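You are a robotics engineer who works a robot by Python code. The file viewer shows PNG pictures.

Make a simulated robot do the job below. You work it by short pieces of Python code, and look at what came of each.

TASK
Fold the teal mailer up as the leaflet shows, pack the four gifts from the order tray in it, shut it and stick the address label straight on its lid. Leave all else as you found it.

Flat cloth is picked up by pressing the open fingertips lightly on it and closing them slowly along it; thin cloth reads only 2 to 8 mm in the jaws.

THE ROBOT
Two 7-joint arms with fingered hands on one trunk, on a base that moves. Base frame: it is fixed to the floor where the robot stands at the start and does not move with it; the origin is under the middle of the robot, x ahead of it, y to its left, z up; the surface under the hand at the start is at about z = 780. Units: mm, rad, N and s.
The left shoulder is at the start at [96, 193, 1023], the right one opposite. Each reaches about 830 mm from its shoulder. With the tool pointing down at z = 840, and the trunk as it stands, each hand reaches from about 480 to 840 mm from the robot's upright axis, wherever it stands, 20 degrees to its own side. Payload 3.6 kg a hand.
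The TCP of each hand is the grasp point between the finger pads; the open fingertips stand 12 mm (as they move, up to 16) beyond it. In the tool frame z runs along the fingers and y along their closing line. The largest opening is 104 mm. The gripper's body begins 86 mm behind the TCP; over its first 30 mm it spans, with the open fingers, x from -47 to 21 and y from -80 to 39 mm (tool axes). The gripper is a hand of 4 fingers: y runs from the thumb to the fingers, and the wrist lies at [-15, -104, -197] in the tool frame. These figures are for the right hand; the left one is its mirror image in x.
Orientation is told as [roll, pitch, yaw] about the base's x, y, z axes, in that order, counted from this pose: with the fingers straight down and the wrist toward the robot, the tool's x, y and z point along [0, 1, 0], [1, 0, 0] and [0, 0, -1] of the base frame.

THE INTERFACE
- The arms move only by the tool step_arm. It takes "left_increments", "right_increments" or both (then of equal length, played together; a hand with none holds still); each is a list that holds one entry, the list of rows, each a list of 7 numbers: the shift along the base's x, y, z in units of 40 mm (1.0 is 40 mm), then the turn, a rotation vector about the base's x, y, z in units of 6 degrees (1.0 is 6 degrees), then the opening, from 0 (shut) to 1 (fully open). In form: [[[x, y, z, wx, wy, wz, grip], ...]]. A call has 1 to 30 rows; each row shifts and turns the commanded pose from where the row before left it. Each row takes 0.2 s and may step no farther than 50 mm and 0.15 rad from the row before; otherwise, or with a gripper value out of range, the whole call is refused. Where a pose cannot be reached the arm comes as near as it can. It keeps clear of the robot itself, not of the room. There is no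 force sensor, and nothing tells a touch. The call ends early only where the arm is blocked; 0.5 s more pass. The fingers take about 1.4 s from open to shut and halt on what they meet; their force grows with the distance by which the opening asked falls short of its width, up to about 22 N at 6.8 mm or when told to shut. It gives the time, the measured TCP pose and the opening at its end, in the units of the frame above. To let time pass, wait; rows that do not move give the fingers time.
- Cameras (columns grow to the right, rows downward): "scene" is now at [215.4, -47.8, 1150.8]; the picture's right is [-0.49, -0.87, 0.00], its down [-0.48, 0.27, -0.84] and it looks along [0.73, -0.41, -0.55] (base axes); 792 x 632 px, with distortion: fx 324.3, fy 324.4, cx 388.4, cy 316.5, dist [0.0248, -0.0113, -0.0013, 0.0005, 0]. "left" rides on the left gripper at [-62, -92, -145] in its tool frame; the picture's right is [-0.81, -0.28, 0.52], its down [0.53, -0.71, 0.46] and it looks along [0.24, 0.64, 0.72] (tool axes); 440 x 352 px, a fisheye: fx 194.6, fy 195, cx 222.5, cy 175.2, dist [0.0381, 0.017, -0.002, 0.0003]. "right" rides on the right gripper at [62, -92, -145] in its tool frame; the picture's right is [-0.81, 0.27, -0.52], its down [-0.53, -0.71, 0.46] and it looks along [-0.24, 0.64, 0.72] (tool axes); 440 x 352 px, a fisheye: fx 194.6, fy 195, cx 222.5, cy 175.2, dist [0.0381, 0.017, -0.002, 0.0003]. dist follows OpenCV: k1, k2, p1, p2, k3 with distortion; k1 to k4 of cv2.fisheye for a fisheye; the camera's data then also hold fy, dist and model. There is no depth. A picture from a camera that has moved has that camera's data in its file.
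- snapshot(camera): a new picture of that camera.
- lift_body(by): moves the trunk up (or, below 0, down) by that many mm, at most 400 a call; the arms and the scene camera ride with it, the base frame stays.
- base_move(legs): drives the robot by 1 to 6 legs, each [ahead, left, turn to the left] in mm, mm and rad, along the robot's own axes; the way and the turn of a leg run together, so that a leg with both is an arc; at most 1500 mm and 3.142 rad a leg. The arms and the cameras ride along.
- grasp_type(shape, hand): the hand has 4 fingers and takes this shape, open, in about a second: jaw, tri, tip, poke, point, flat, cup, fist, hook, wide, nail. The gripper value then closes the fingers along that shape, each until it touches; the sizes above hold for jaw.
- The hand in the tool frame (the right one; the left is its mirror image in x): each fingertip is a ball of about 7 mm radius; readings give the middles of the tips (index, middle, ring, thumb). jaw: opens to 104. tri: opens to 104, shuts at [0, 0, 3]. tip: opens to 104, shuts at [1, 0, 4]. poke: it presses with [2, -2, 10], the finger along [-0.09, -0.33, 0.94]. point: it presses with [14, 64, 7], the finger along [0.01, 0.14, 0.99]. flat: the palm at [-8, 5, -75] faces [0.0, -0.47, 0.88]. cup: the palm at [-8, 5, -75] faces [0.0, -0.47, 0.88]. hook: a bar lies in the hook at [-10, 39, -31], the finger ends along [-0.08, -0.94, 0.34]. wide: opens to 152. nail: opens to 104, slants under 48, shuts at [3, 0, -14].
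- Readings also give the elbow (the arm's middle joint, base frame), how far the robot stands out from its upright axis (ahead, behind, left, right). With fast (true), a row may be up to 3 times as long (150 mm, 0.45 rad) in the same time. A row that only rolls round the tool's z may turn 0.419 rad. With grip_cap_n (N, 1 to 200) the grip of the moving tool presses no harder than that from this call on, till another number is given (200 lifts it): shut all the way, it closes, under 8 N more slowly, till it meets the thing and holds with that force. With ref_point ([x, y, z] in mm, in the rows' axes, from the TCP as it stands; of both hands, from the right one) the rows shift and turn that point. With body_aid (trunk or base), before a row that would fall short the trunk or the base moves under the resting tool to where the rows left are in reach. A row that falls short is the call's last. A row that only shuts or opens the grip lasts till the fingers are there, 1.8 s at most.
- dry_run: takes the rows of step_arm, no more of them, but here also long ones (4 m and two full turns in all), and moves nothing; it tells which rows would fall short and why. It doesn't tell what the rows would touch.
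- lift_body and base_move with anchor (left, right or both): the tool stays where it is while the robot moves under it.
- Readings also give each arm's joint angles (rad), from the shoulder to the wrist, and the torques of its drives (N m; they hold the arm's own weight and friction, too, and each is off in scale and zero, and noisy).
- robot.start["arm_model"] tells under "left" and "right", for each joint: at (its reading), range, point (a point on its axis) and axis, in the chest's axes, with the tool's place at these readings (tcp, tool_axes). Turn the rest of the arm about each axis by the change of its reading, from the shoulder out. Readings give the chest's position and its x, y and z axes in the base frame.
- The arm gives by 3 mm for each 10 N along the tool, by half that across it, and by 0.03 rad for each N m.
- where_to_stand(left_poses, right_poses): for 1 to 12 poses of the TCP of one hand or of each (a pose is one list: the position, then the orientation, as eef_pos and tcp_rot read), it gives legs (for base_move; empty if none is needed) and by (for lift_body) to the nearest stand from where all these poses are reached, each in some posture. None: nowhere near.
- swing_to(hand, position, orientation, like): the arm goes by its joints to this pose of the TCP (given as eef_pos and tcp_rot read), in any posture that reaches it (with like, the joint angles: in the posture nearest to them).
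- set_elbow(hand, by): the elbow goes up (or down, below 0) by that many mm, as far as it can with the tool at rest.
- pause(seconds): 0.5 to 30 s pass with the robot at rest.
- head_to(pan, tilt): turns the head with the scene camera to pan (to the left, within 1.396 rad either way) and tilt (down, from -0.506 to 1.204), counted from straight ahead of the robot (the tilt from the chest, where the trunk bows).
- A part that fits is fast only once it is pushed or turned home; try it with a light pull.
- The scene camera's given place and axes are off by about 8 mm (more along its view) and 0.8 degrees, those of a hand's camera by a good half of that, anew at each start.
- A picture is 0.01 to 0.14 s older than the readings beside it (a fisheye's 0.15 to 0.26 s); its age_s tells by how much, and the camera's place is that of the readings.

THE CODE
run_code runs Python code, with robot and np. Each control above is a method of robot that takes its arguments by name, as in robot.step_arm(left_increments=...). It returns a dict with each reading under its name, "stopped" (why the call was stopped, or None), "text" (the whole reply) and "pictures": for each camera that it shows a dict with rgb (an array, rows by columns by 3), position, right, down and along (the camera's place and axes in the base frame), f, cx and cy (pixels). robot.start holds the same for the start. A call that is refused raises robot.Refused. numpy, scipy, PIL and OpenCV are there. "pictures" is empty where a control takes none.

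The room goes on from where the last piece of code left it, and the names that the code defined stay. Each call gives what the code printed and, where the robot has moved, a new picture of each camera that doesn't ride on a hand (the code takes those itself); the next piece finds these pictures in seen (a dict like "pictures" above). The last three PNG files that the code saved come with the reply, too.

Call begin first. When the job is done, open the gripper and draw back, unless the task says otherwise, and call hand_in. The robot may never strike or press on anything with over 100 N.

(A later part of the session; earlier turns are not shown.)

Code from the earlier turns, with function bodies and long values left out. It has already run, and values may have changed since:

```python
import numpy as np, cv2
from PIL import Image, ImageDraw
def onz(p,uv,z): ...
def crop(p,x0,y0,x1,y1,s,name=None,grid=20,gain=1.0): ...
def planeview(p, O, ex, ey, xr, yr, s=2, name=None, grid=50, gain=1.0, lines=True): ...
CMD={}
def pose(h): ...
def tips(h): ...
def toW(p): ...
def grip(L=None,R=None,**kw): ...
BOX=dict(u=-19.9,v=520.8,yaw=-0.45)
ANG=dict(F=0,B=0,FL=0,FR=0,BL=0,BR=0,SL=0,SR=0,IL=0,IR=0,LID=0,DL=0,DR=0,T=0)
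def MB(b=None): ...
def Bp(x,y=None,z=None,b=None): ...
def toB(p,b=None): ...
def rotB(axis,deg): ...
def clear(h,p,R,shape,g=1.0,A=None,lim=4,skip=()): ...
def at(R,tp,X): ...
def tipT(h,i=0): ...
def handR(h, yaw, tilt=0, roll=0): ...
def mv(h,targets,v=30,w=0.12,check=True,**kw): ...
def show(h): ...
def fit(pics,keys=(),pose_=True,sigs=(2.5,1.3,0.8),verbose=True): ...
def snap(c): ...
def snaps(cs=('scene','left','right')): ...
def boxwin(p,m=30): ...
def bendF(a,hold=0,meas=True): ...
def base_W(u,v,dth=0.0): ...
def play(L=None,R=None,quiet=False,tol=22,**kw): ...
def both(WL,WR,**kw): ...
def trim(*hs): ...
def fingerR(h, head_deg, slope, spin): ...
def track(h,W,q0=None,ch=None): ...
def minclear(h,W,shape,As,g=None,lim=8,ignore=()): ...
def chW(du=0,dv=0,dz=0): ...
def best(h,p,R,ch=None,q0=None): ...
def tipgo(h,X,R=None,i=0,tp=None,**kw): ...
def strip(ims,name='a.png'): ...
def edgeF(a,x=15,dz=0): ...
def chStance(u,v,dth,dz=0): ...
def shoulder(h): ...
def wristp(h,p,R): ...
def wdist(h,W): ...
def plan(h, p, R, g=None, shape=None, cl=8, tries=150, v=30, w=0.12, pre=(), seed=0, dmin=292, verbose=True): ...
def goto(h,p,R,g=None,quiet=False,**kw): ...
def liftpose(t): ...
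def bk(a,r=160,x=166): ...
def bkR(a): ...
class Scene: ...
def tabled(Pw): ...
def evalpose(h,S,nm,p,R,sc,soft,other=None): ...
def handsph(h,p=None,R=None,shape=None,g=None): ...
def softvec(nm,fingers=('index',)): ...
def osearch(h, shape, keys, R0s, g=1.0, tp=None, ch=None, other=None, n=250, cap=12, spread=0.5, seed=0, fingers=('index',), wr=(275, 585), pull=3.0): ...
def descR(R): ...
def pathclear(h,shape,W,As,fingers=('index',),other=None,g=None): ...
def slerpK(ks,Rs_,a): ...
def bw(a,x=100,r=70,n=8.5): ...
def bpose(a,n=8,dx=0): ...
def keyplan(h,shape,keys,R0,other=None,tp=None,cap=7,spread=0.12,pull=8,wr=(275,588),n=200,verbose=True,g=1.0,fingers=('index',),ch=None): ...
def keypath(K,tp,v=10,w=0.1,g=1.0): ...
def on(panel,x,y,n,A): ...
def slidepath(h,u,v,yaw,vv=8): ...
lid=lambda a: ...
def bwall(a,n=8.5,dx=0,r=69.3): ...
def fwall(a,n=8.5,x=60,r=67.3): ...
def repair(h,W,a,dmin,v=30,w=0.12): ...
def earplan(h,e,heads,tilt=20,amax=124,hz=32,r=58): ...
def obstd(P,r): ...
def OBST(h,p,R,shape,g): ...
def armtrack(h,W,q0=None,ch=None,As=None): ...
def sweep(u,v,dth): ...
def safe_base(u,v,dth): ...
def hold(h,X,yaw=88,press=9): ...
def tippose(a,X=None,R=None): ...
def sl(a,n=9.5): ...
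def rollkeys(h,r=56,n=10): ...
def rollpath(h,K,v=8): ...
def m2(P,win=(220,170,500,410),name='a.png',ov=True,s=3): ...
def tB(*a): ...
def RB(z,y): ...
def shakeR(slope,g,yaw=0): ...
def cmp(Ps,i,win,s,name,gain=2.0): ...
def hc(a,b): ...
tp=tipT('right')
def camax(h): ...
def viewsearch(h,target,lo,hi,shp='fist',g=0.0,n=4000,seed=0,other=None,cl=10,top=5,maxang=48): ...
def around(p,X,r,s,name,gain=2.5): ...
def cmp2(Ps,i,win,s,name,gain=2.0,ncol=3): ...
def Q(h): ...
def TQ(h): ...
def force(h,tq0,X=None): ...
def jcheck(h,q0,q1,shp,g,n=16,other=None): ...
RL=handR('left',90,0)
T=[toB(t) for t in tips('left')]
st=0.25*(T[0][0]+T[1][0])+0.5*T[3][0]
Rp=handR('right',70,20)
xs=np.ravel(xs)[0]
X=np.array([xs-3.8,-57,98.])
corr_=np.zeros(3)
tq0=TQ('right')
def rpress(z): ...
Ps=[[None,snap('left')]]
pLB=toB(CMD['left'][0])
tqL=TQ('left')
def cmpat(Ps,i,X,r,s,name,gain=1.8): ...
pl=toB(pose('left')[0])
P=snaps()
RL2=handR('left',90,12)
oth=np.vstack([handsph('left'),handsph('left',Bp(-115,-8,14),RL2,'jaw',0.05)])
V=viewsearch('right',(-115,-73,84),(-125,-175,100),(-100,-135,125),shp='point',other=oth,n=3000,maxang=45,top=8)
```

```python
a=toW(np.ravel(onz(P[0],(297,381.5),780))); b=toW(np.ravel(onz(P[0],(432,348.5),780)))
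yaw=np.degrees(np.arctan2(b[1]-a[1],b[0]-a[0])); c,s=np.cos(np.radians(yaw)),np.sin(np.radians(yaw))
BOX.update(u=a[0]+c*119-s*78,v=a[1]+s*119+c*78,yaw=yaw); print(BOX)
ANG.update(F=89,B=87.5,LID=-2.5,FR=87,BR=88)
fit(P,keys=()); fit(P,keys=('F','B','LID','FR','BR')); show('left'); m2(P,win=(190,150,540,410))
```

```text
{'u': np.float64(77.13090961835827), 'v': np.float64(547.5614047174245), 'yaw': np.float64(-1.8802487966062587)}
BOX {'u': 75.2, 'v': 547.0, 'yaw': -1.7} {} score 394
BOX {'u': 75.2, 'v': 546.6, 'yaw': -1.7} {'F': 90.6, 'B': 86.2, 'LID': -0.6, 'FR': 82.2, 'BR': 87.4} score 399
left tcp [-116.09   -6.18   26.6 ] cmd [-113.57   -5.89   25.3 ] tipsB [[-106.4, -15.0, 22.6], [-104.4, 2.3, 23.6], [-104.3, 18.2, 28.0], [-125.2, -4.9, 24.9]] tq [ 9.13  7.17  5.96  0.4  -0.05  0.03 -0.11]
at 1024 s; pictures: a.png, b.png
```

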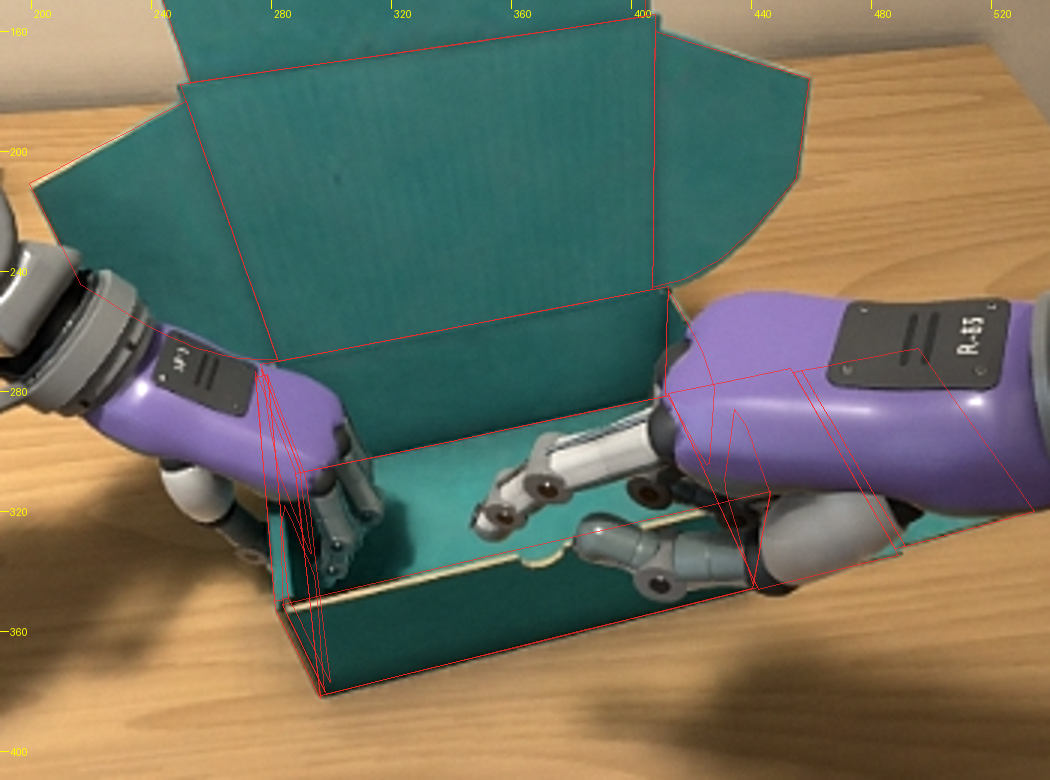

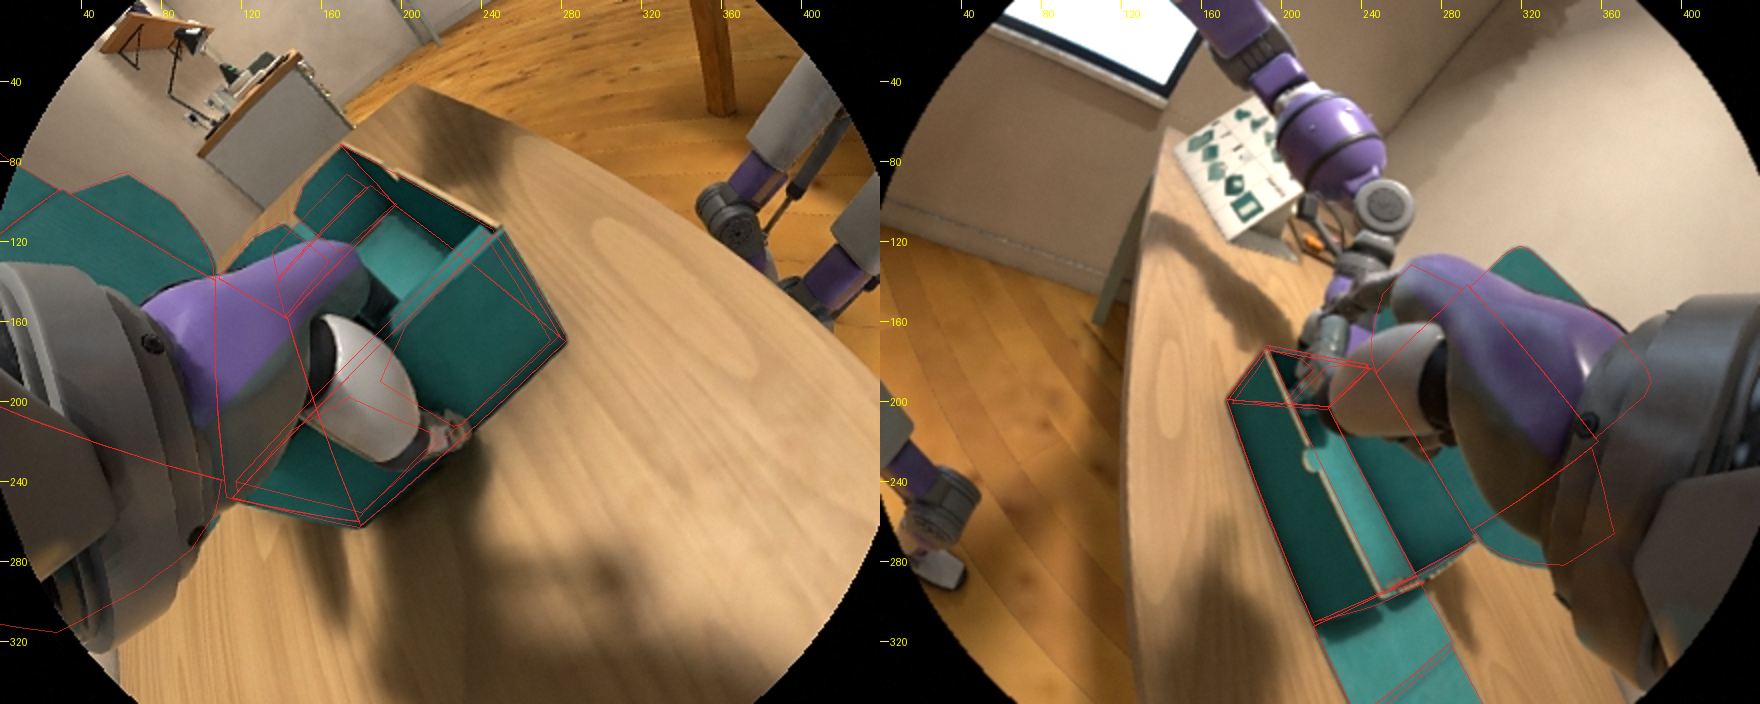

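```python
ANG.update(F=89,B=87.5,LID=-2)
RL2=handR('left',90,12)
print(clear('left',Bp(-115,-14,26),RL2,'jaw',0.14,lim=25), best('left',Bp(-115,-14,26),RL2))
play(L=[(CMD['left'][0],CMD['left'][1],0.17)]*2,quiet=True)
mv('left',[(Bp(-113.5,-8,27),RL2,0.17)],v=4,w=0.05,quiet=True)
grip(L=0.11,grip_cap_n=8)
P=snaps(); fit(P,keys=('F','B','LID','FR','BR')); show('left'); m2(P,win=(190,150,540,410))
oth=np.vstack([handsph('left'),handsph('left',Bp(-115,-8,14),RL2,'jaw',0.05)])
V=viewsearch('right',(-115,-73,84),(-125,-175,100),(-100,-135,125),shp='point',other=oth,n=3000,maxang=45,top=8)
for v in V: print(v[3:],np.round(toB(v[1])),np.round(MB().T@v[2][:,2],2),np.round(best('right',v[1],v[2])[0][1],2))
```

```text
{'base': ('thumb_tip', 13.7), 'FL': ('index0', 3.1), 'BL': ('ring_tip', 2.6), 'SL': ('thumb_tip', 2.5), 'PL': ('index0', 1.3), 'IL': ('index0', 1.3), 'table': ('thumb_tip', 13.0)} ((np.float64(0.0), array([ 1.  ,  1.39, -0.89,  1.94,  2.  , -0.6 , -1.  ]), array([-408.06,  402.33,  295.52])), 0.57)
left p [ 555.9 -403.3  806.7] err [ 0.49  2.27 -0.3 ] rerr [0.09 0.03 0.18] w 13.4
BOX {'u': 75.9, 'v': 546.5, 'yaw': -1.3} {'F': 90.0, 'B': 87.5, 'LID': -3.6, 'FR': 84.0, 'BR': 89.7} score 440
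left tcp [-116.53   -7.19   26.7 ] cmd [-114.21   -7.14   27.  ] tipsB [[-105.3, -12.8, 25.7], [-104.2, 3.6, 25.8], [-103.6, 20.9, 28.4], [-126.0, -7.7, 22.6]] tq [ 8.42  8.34  6.89  0.88  0.44 -0.33  0.09]
(array([-118., -136.,  112.]), 69, 31, 0.35) [ 1. -4. 72.] [ 0.55  0.38 -0.75] [ 1.41 -0.05 -1.5   1.71 -0.3  -1.62  0.77]
(array([-111., -135.,  105.]), 66, 42, 0.29) [-17.  14. 152.] [ 0.76  0.59 -0.29] [ 1.43 -0.11 -1.59  1.69 -0.65 -1.56  0.37]
(array([-109., -138.,  102.]), 68, 41, 0.36) [-44.  19. 169.] [ 0.6   0.77 -0.22] [ 1.33 -0.04 -1.54  1.75 -0.85 -1.28  0.44]
(array([-112., -141.,  105.]), 71, 35, 0.36) [-38.  22. 143.] [ 0.58  0.72 -0.39] [ 1.35 -0.04 -1.52  1.75 -0.67 -1.33  0.48]
(array([-116., -140.,  111.]), 72, 34, 0.41) [-5.  4. 88.] [ 0.43  0.57 -0.7 ] [ 1.22  0.   -1.4   1.77 -0.61 -1.41  0.85]
(array([-121., -145.,  106.]), 76, 32, 0.33) [  2. -11.  98.] [ 0.65  0.44 -0.62] [ 1.36 -0.07 -1.52  1.73 -0.51 -1.66  0.65]
(array([-101., -143.,  105.]), 75, 35, 0.45) [-34.  26. 120.] [ 0.34  0.77 -0.54] [ 1.18  0.05 -1.34  1.79 -0.7  -1.04  0.69]
(array([-125., -147.,  111.]), 79, 28, 0.41) [ -9. -13.  67.] [ 0.34  0.53 -0.78] [ 1.14  0.01 -1.37  1.79 -0.63 -1.44  1.  ]
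at 1029 s; pictures: scene, a.png, b.png
```

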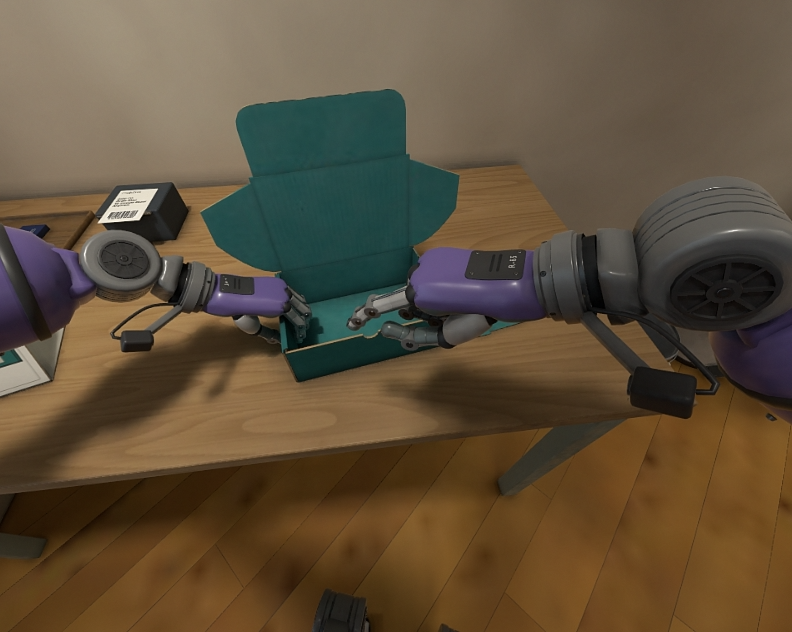

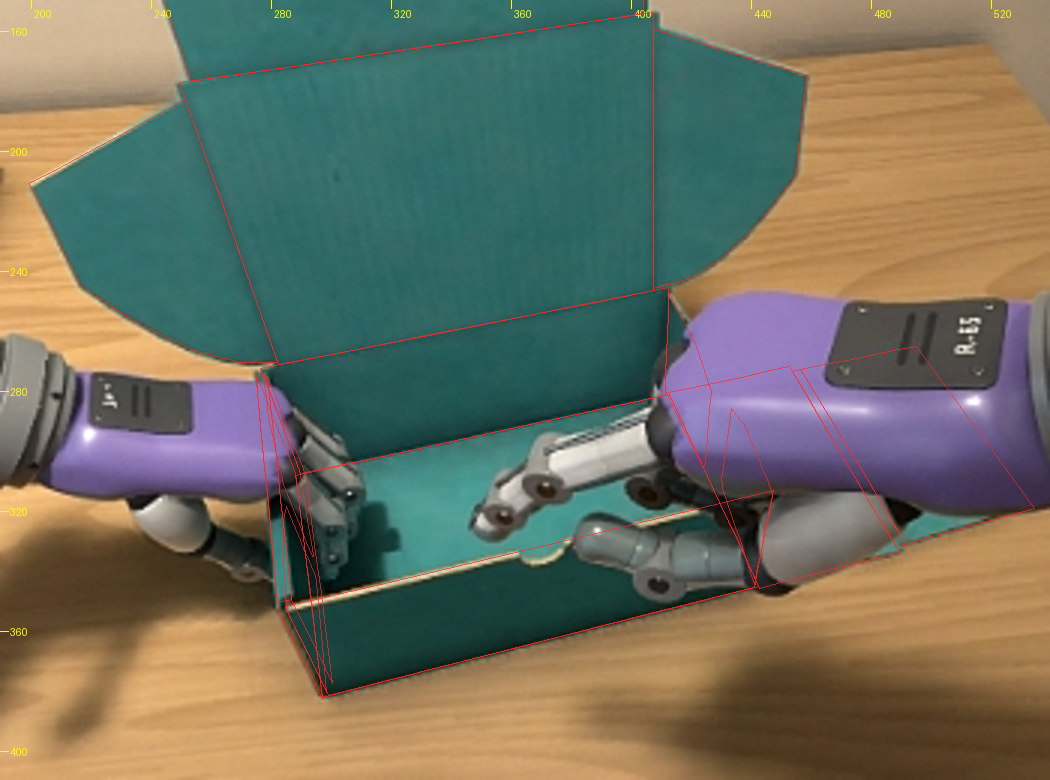

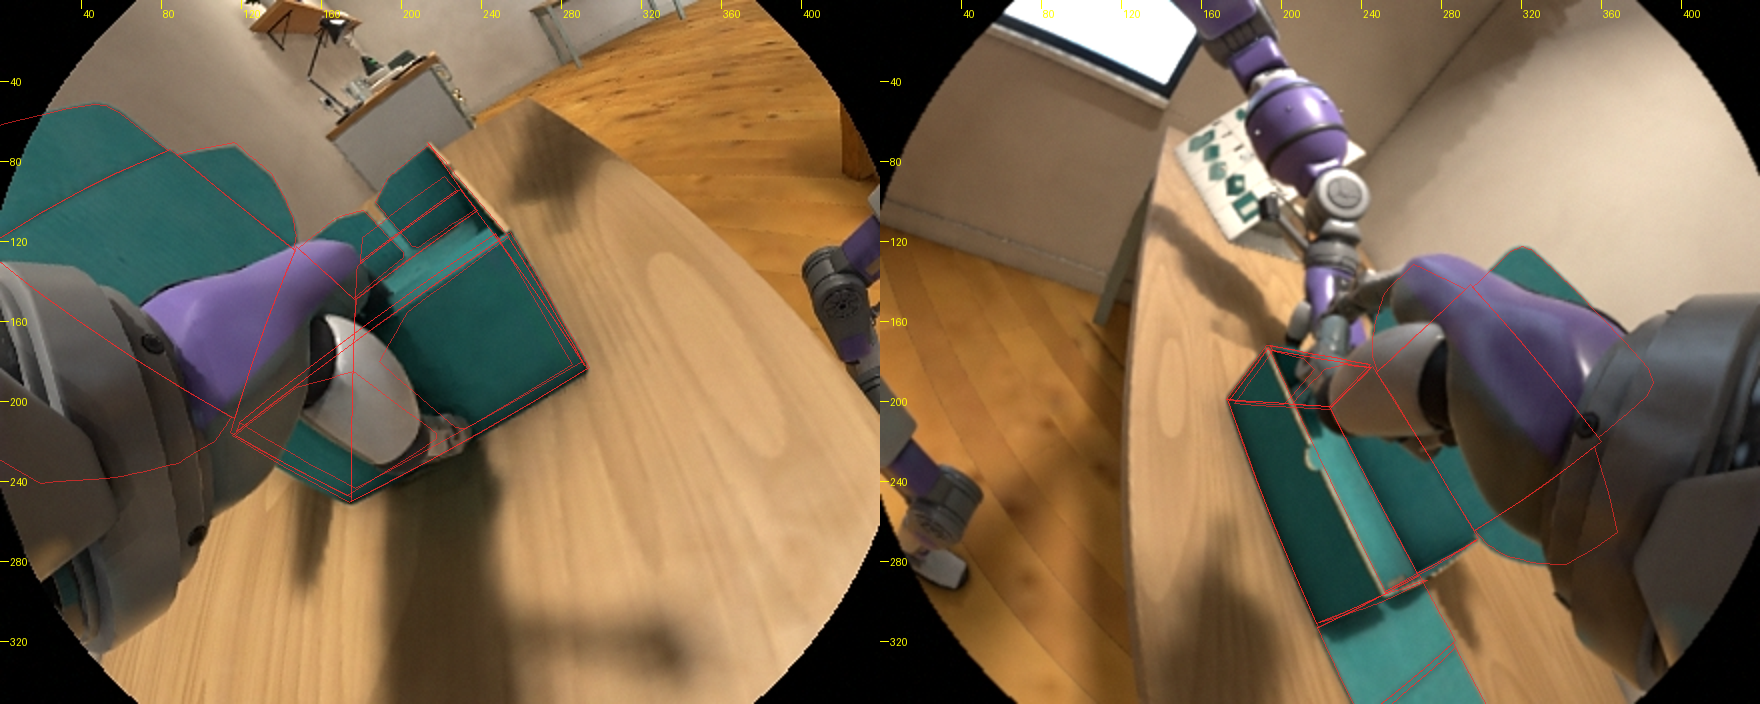

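```python
v=V[3]
goto('right',v[1],v[2],0.0)
P=snaps(); m2(P,win=(190,150,540,410))
def secview(p,name=None,s=9,xr=(-150,-75),zr=(55,120),y=-73.5,gain=1.8):
    im=planeview(p,Bp(0,y,0),MB()[:,0],MB()[:,2],xr,zr,s=s,name=name,grid=10,gain=gain,lines=False)
    return im
r=secview(P[2],'c.png'); print(type(r))
```

```text
right p [ 563.2 -486.   923. ] err [-2.48  0.42  0.28] rerr [-0.27  0.15 -0.33] w 95.9
<class 'PIL.Image.Image'>
at 1031 s; pictures: scene, a.png, b.png, c.png
```

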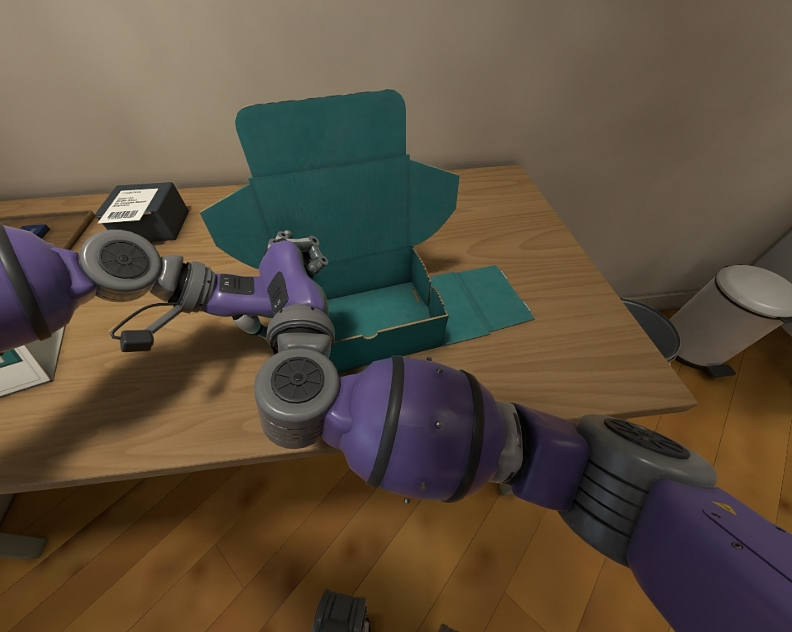

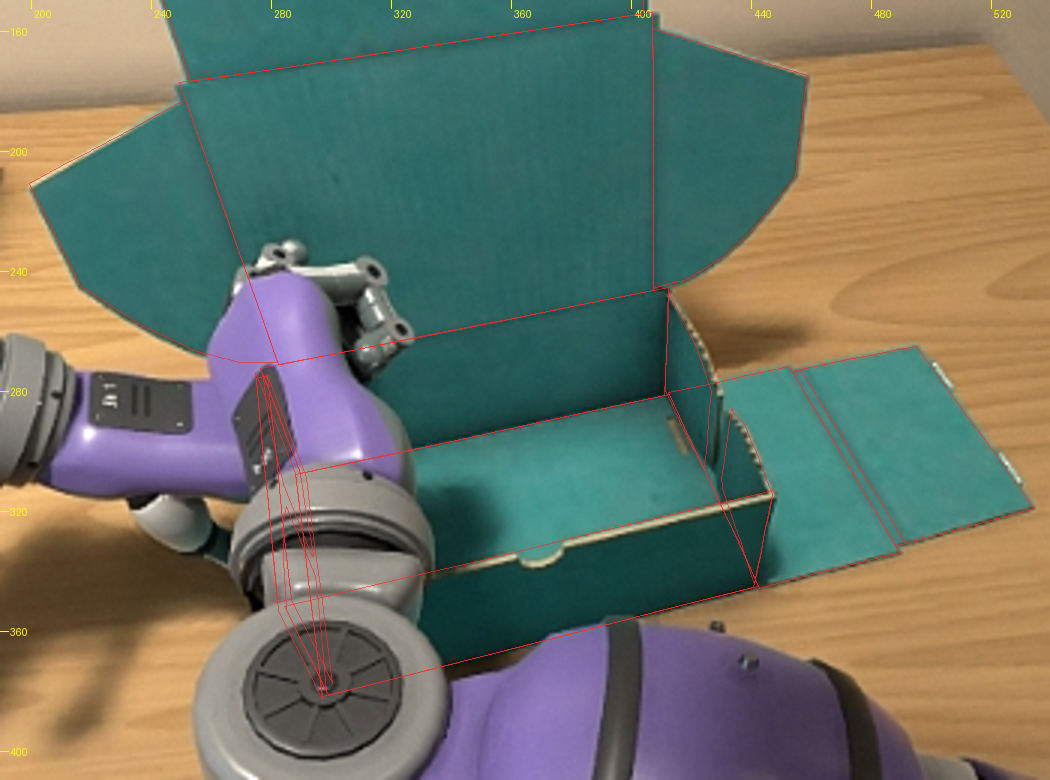

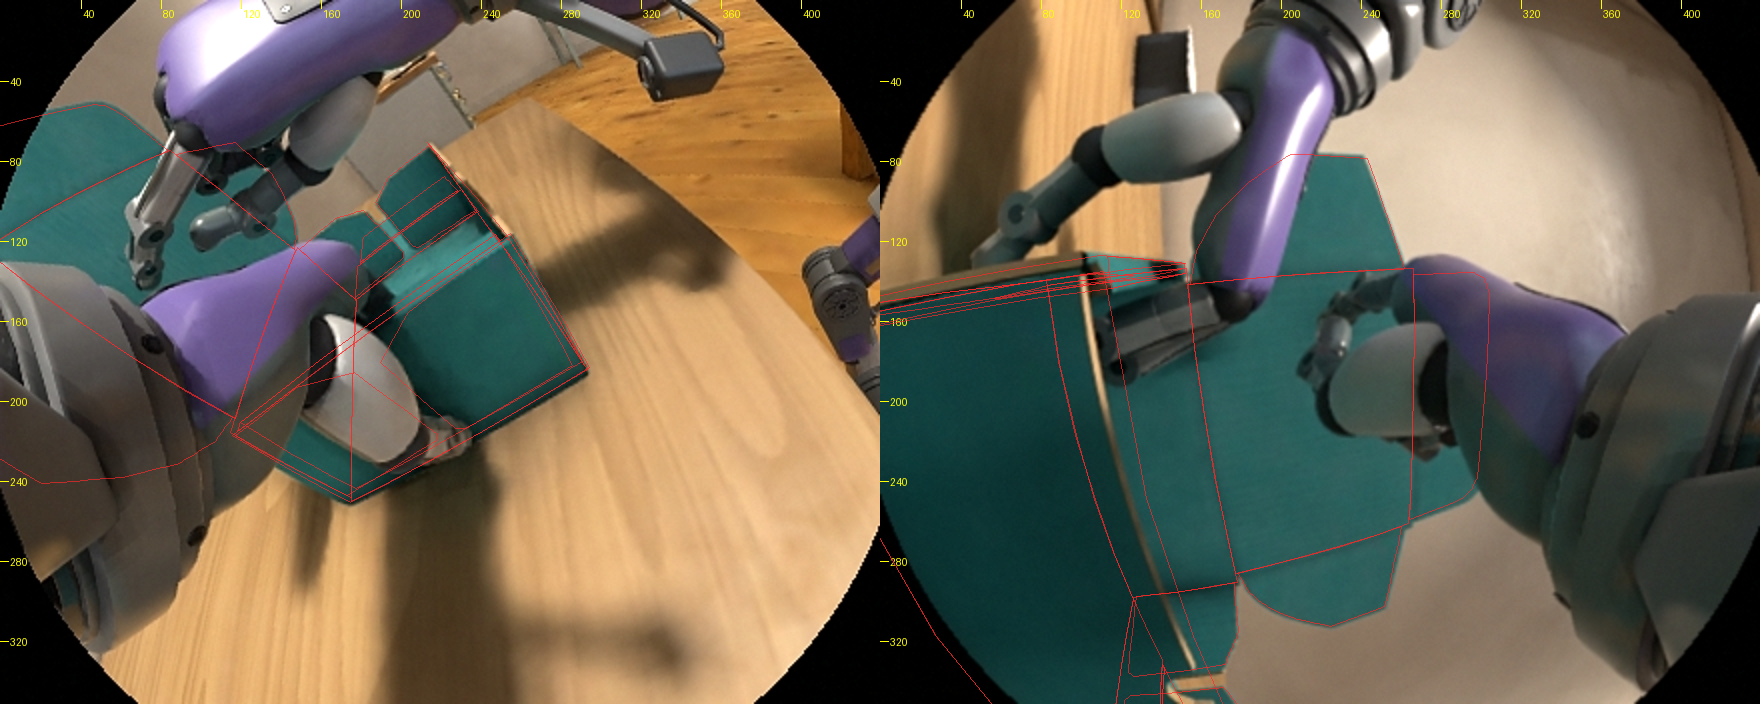

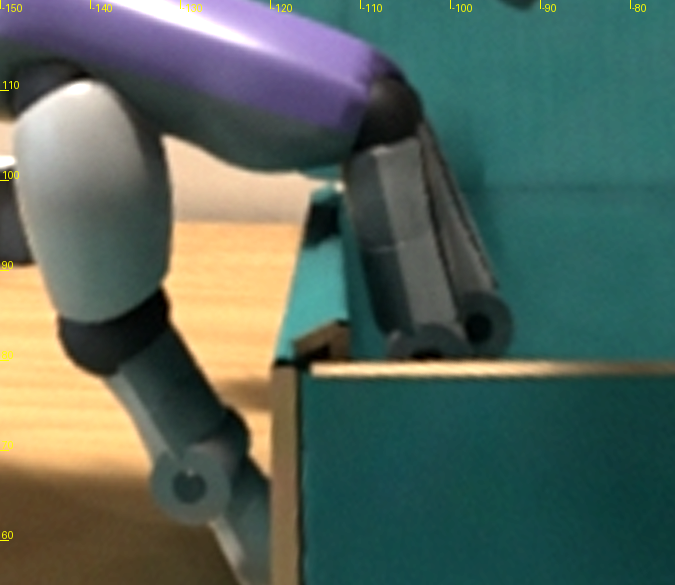

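```python
SR_=handsph('right')
for rho in (-20,-12,12,18):
    R=rotB([1,0,0],rho)@RL2 if rotB([1,0,0],rho).shape==(3,3) else None
    for y in (-8,-22):
        p=Bp(-114,y,22)
        c=clear('left',p,R,'jaw',0.12,lim=25)
        print(rho,y,'wrist',np.round(toB(p+R@np.array([15,-104,-197]))),round(hc(SR_,handsph('left',p,R,'jaw',0.12))),{k:v for k,v in c.items() if k in('DL','LID','B','F','table','base')},best('left',p,R)[1])
```

```text
-20 -8 wrist [-257.   66.  177.] 35 {'base': ('ring_tip', 5.4), 'B': ('palm', 14.8), 'LID': ('palm', 16.4), 'DL': ('flange', 7.5), 'table': ('ring_tip', 7.4)} 0.74
-20 -22 wrist [-257.   52.  177.] 33 {'base': ('ring_tip', 5.4), 'DL': ('flange', 19.4), 'table': ('ring_tip', 7.4)} 0.73
-12 -8 wrist [-257.   43.  186.] 32 {'base': ('ring_tip', 9.1), 'DL': ('flange', 19.8), 'table': ('thumb_tip', 9.3)} 0.76
-12 -22 wrist [-257.   29.  186.] 31 {'base': ('ring_tip', 9.1), 'table': ('thumb_tip', 9.3)} 0.7
12 -8 wrist [-257.  -28.  193.] 31 {'base': ('thumb_tip', 9.5), 'table': ('thumb_tip', 9.4)} 0.46
12 -22 wrist [-257.  -42.  193.] 30 {'base': ('thumb_tip', 9.5), 'F': ('index0', 19.4), 'table': ('thumb_tip', 9.4)} 0.41
18 -8 wrist [-257.  -46.  190.] 30 {'base': ('index_tip', 9.6), 'F': ('palm', 23.4), 'table': ('thumb_tip', 9.5)} 0.4
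18 -22 wrist [-257.  -60.  190.] 29 {'base': ('index_tip', 9.6), 'F': ('palm', 11.4), 'table': ('thumb_tip', 9.5)} 0.36
at 1031 s; pictures: none, as the robot has not moved
```

```python
RL3=rotB([1,0,0],-13)@RL2
play(L=[(CMD['left'][0],CMD['left'][1],0.16)]*2,quiet=True)
mv('left',[(Bp(-113,-16,30),RL3,0.16)],v=4,w=0.06,quiet=True)
grip(L=0.10,grip_cap_n=8); show('left'); tqL=TQ('left')
ims=[secview(snap('right'),s=7,xr=(-140,-90),zr=(65,115))]
for z in (25,21,17,13,9):
    mv('left',[(Bp(-113,-16,z),RL3,0.10)],v=2.1,quiet=True); show('left'); print(force('left',tqL))
    ims.append(secview(snap('right'),s=7,xr=(-140,-90),zr=(65,115)))
def grid(ims,name,ncol=3):
    w,h_=ims[0].size; nr=(len(ims)+ncol-1)//ncol
    im=Image.new('RGB',(w*min(ncol,len(ims)),h_*nr))
    for j,k in enumerate(ims): im.paste(k,((j%ncol)*w,(j//ncol)*h_))
    im.save(name)
grid(ims,'a.png')
```

```text
left p [ 546.9 -401.8  809.9] err [ 0.39  2.88 -0.1 ] rerr [ 0.13 -0.42  0.1 ] w 11.3
left tcp [-115.89  -16.29   29.9 ] cmd [-113.  -16.   30.] tipsB [[-104.1, -23.1, 30.3], [-103.8, -5.5, 26.9], [-104.4, 11.9, 25.0], [-124.5, -18.7, 26.5]] tq [ 9.01  8.55  6.88  0.54  0.68 -0.17  0.02]
left tcp [-114.07  -16.58   24.4 ] cmd [-113.  -16.   25.] tipsB [[-102.3, -22.5, 25.8], [-102.0, -5.8, 21.4], [-104.0, 9.9, 21.6], [-124.7, -16.9, 20.7]] tq [ 8.39  9.09  6.38  0.56  0.54 -0.13  0.01]
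[-1.4 -0.6 -0.4]
left tcp [-115.02  -16.49   21.3 ] cmd [-113.  -16.   21.] tipsB [[-103.4, -22.6, 21.4], [-102.1, -6.0, 17.0], [-102.7, 11.1, 17.9], [-125.3, -17.2, 16.6]] tq [ 7.9   8.2   6.47  0.34  0.52 -0.09 -0.07]
[ 0.5 -0.1 -2.4]
left tcp [-115.24  -16.44   18.9 ] cmd [-113.  -16.   17.] tipsB [[-103.7, -22.5, 19.0], [-102.3, -5.9, 14.6], [-103.0, 10.4, 15.5], [-127.2, -17.3, 13.6]] tq [6.94 8.2  4.55 0.19 0.21 0.26 0.12]
[-0.3 -1.2 -5.2]
left tcp [-114.35  -15.41   18.8 ] cmd [-113.  -16.   13.] tipsB [[-101.9, -20.8, 17.9], [-101.4, -4.8, 14.6], [-102.1, 11.5, 15.8], [-126.3, -16.2, 13.5]] tq [ 4.5   9.02  3.6  -0.93 -0.09  0.26  0.12]
[-2.3 -0.9 -9.3]
left tcp [-114.13  -14.64   16.5 ] cmd [-113.  -16.    9.] tipsB [[-101.7, -20.0, 15.6], [-101.2, -4.0, 12.4], [-101.9, 12.3, 13.7], [-126.1, -15.4, 11.1]] tq [ 2.87  7.95  1.71 -1.1  -0.57  0.03  0.25]
[ -0.3  -1.  -15.1]
at 1039 s; pictures: scene, a.png
```

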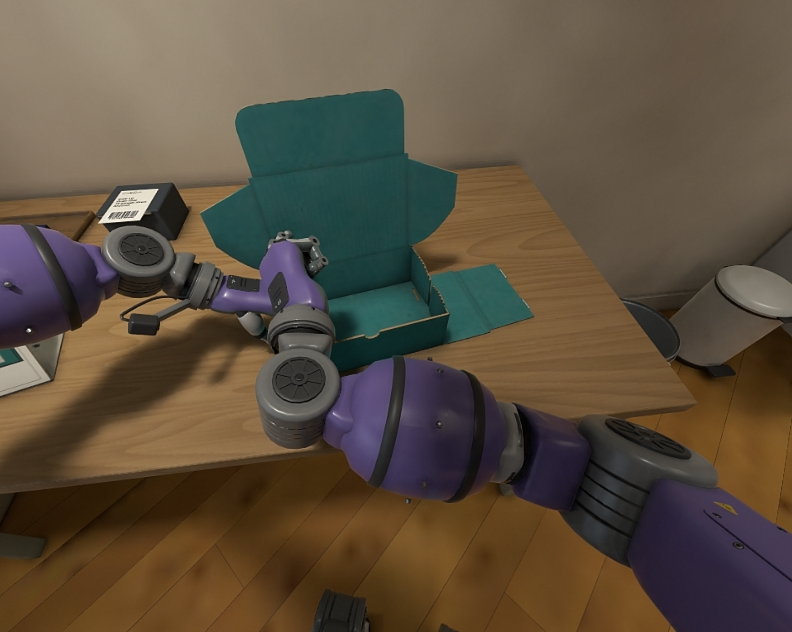

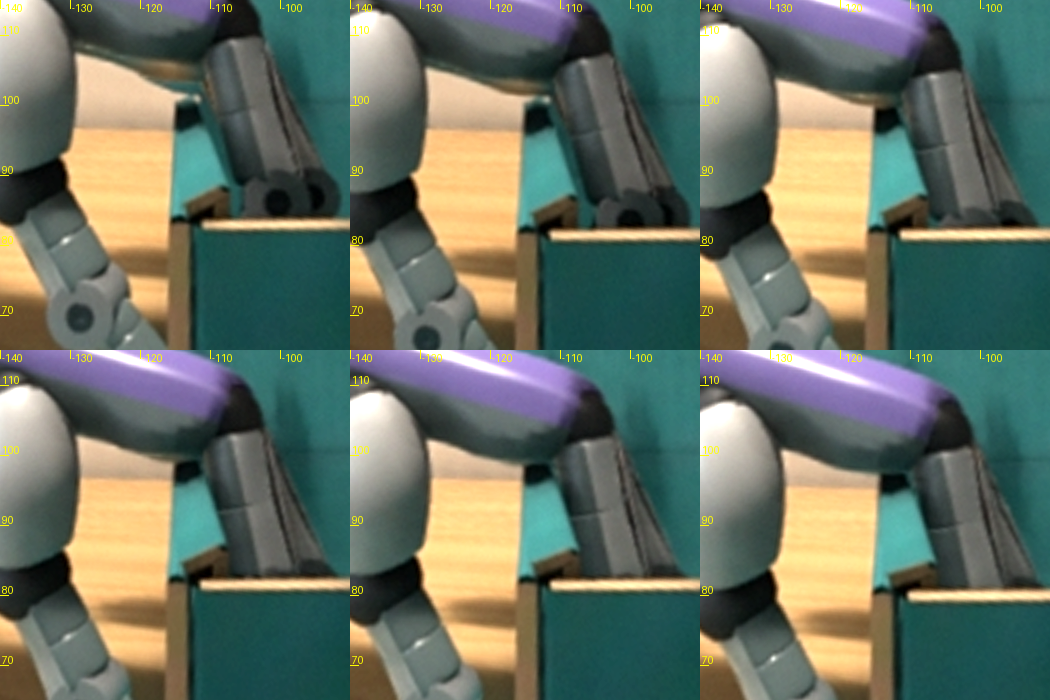

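```python
grip(L=0.0,grip_cap_n=12); show('left'); print(force('left',tqL))
sv=lambda: secview(snap('right'),s=10,xr=(-130,-95),zr=(70,105))
ims=[sv()]
for z in (5,1,-3,-7,-11):
    mv('left',[(Bp(-113.5,-16,z),RL3,0.0)],v=2.1,quiet=True); show('left'); F=force('left',tqL); print(F)
    ims.append(sv())
    if F[2]<-36: break
grid(ims,'a.png')
```

```text
left p [ 548.6 -404.9  795.9] err [ 2.09 -0.22  6.9 ] rerr [-0.53 -1.37  0.1 ] w 5.8
left tcp [-113.27  -13.92   15.9 ] cmd [-113.  -16.    9.] tipsB [[-104.9, -20.4, 15.2], [-103.2, -4.1, 12.4], [-104.9, 14.3, 11.9], [-125.3, -14.1, 10.9]] tq [ 3.31  9.55  1.61 -1.2  -0.56  0.45  0.39]
[ -4.   -1.9 -12.1]
left tcp [-113.24  -13.6    15.6 ] cmd [-113.5  -16.     5. ] tipsB [[-104.8, -21.2, 13.9], [-104.5, -3.9, 10.9], [-104.7, 12.0, 11.0], [-124.8, -14.3, 10.0]] tq [-0.09  8.7  -0.32 -3.33 -1.51  0.37  0.17]
[ -2.2   0.5 -22.7]
left tcp [-114.06  -15.34   15.5 ] cmd [-113.5  -16.     1. ] tipsB [[-105.6, -22.9, 13.8], [-105.3, -5.6, 10.8], [-105.5, 10.3, 11.1], [-125.6, -16.1, 9.8]] tq [-3.08  8.63 -3.08 -3.83 -2.16  0.47  0.06]
[ -2.9  -0.6 -29.5]
left tcp [-113.96  -15.32   15.3 ] cmd [-113.5  -16.    -3. ] tipsB [[-105.5, -22.8, 13.6], [-105.4, -4.8, 12.5], [-105.4, 10.4, 11.0], [-125.5, -16.0, 9.6]] tq [-5.33  7.5  -4.84 -5.17 -2.77  0.31  0.02]
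[ -0.6   1.1 -37.8]
at 1042 s; pictures: scene, a.png
```

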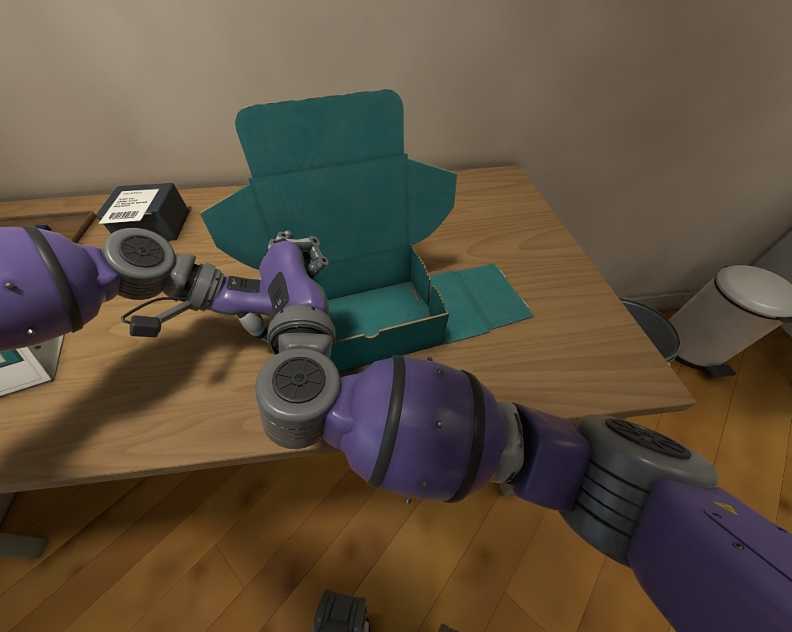

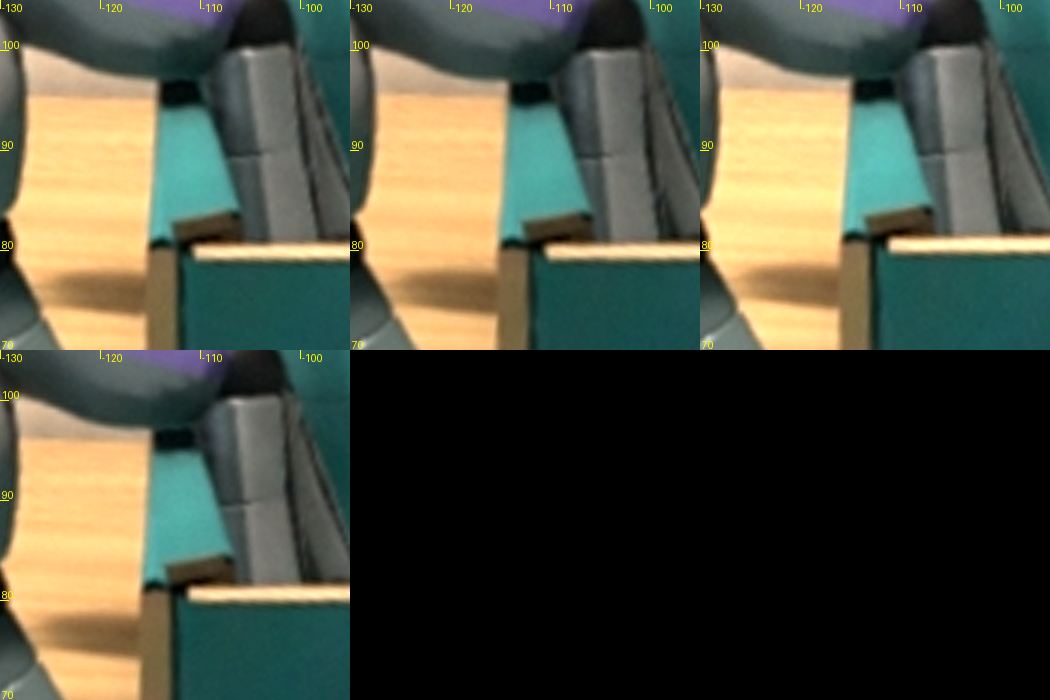

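```python
mv('left',[(Bp(-113.5,-16,0),RL3,0.0)],v=3,quiet=True)
robot.pause(seconds=30); robot.pause(seconds=30)
ims=[sv()]
play(L=[(Bp(-113.5,-16,0),RL3,g) for g in (0.1,0.15,0.2,0.2)],quiet=True); show('left'); print(force('left',tqL)); ims.append(sv())
mv('left',[(Bp(-113.5,-16,14),RL3,0.2)],v=3,quiet=True); show('left'); ims.append(sv())
mv('left',[(Bp(-113.5,-16,24),RL3,0.2)],v=3,quiet=True); show('left'); ims.append(sv())
play(L=[(Bp(-113.5,-16,27),RL3,g) for g in (0.26,0.33,0.4,0.4)],quiet=True); show('left'); ims.append(sv())
robot.pause(seconds=2); ims.append(sv())
grid(ims,'a.png')
P=snaps(); crop(P[1],150,90,300,220,5,'b.png',gain=1.8)
```

```text
left tcp [-113.75  -12.8    15.1 ] cmd [-113.5  -16.     0. ] tipsB [[-96.7, -19.4, 15.6], [-95.9, -2.2, 12.7], [-95.9, 14.8, 13.9], [-131.2, -13.3, 9.4]] tq [-2.48  8.04 -3.62 -3.79 -2.07  1.03  0.17]
[ -2.2  -0.9 -29.6]
left tcp [-114.97  -16.28   17.7 ] cmd [-113.5  -16.    14. ] tipsB [[-98.0, -22.9, 18.3], [-97.1, -5.8, 14.8], [-97.1, 11.2, 15.5], [-137.1, -17.1, 8.7]] tq [ 5.13  8.53  3.24 -0.61 -0.23  0.53 -0.07]
left tcp [-116.96  -16.55   25.1 ] cmd [-113.5  -16.    24. ] tipsB [[-100.0, -23.1, 25.7], [-99.1, -6.1, 22.1], [-99.0, 10.9, 22.5], [-134.5, -18.1, 18.5]] tq [ 9.17  9.1   6.74  0.86  0.67 -0.06  0.05]
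left tcp [-117.68  -17.85   27.9 ] cmd [-113.5  -16.    27. ] tipsB [[-89.4, -23.7, 31.5], [-89.3, -7.2, 26.9], [-89.6, 9.4, 26.2], [-144.5, -19.9, 19.9]] tq [ 8.72  8.42  6.79  0.84  0.62 -0.14  0.01]
at 1111 s; pictures: scene, a.png, b.png
```

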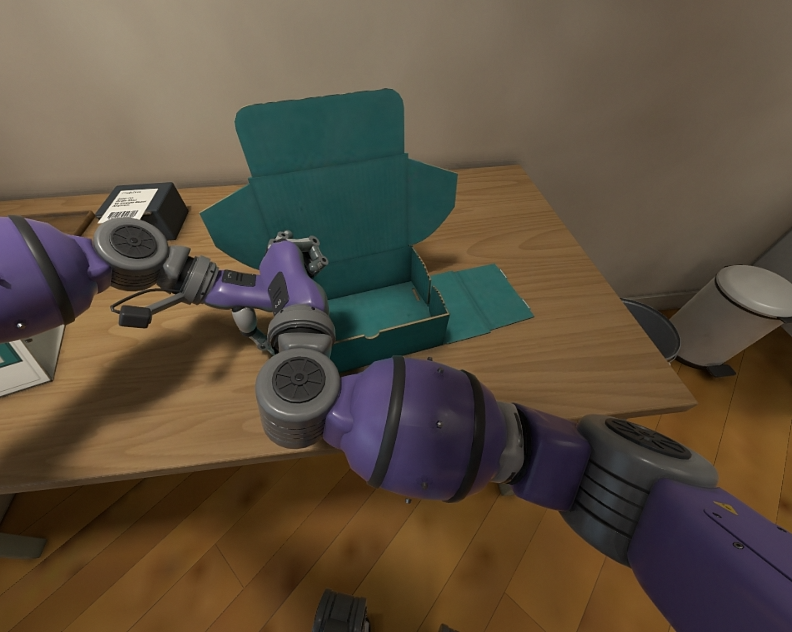

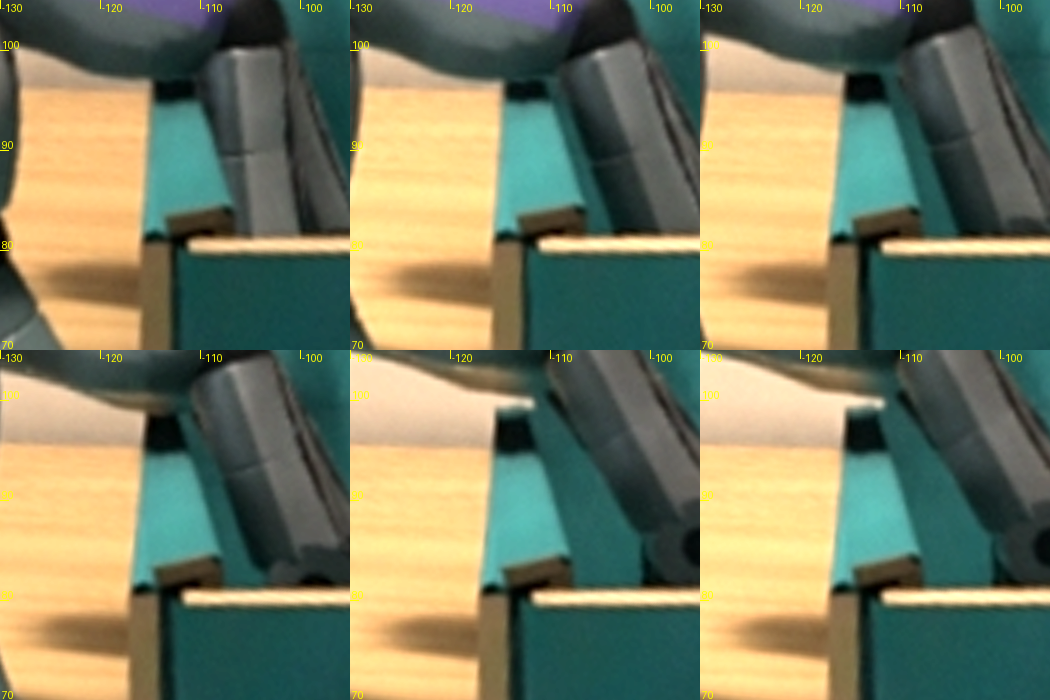

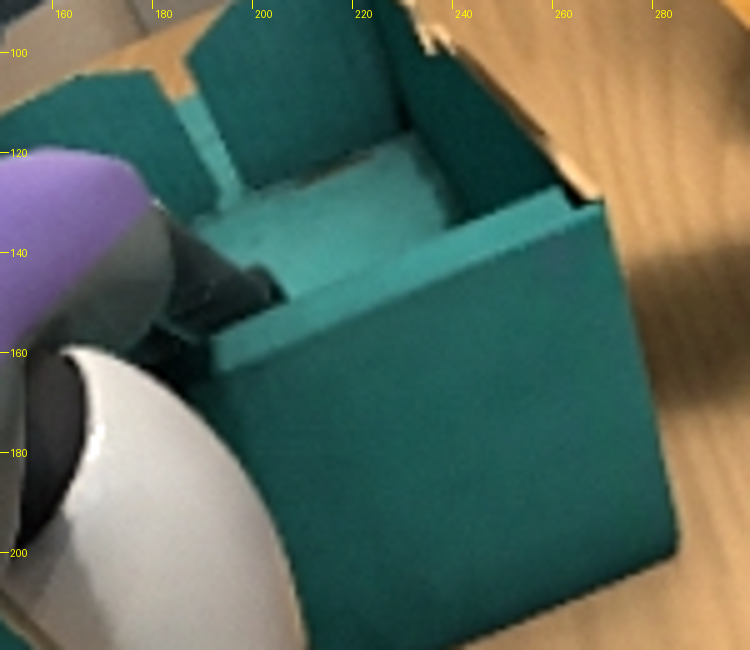

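```python
p,R=CMD['right'][:2]
mv('right',[(Bp(toB(p)+np.array([50,-40,30])),R),(Bp(toB(p)+np.array([160,-110,60])),R)],v=25,quiet=True)
mv('left',[(Bp(-117,-16,60),RL3,0.4),(Bp(-117,-16,115),RL3,0.4)],v=10,quiet=True)
mv('left',[(Bp(-150,-30,170),RL2,0.6)],v=20,quiet=True)
P=snaps(); fit(P,keys=('F','B','LID','FR','BR')); m2(P,win=(190,150,540,410))
crop(P[0],265,255,345,390,7,'c.png',gain=2.0)
```

```text
BOX {'u': 76.5, 'v': 547.1, 'yaw': -0.4} {'F': 90.1, 'B': 87.5, 'LID': -3.7, 'FR': 85.8, 'BR': 87.0} score 531
at 1117 s; pictures: scene, a.png, b.png, c.png
```

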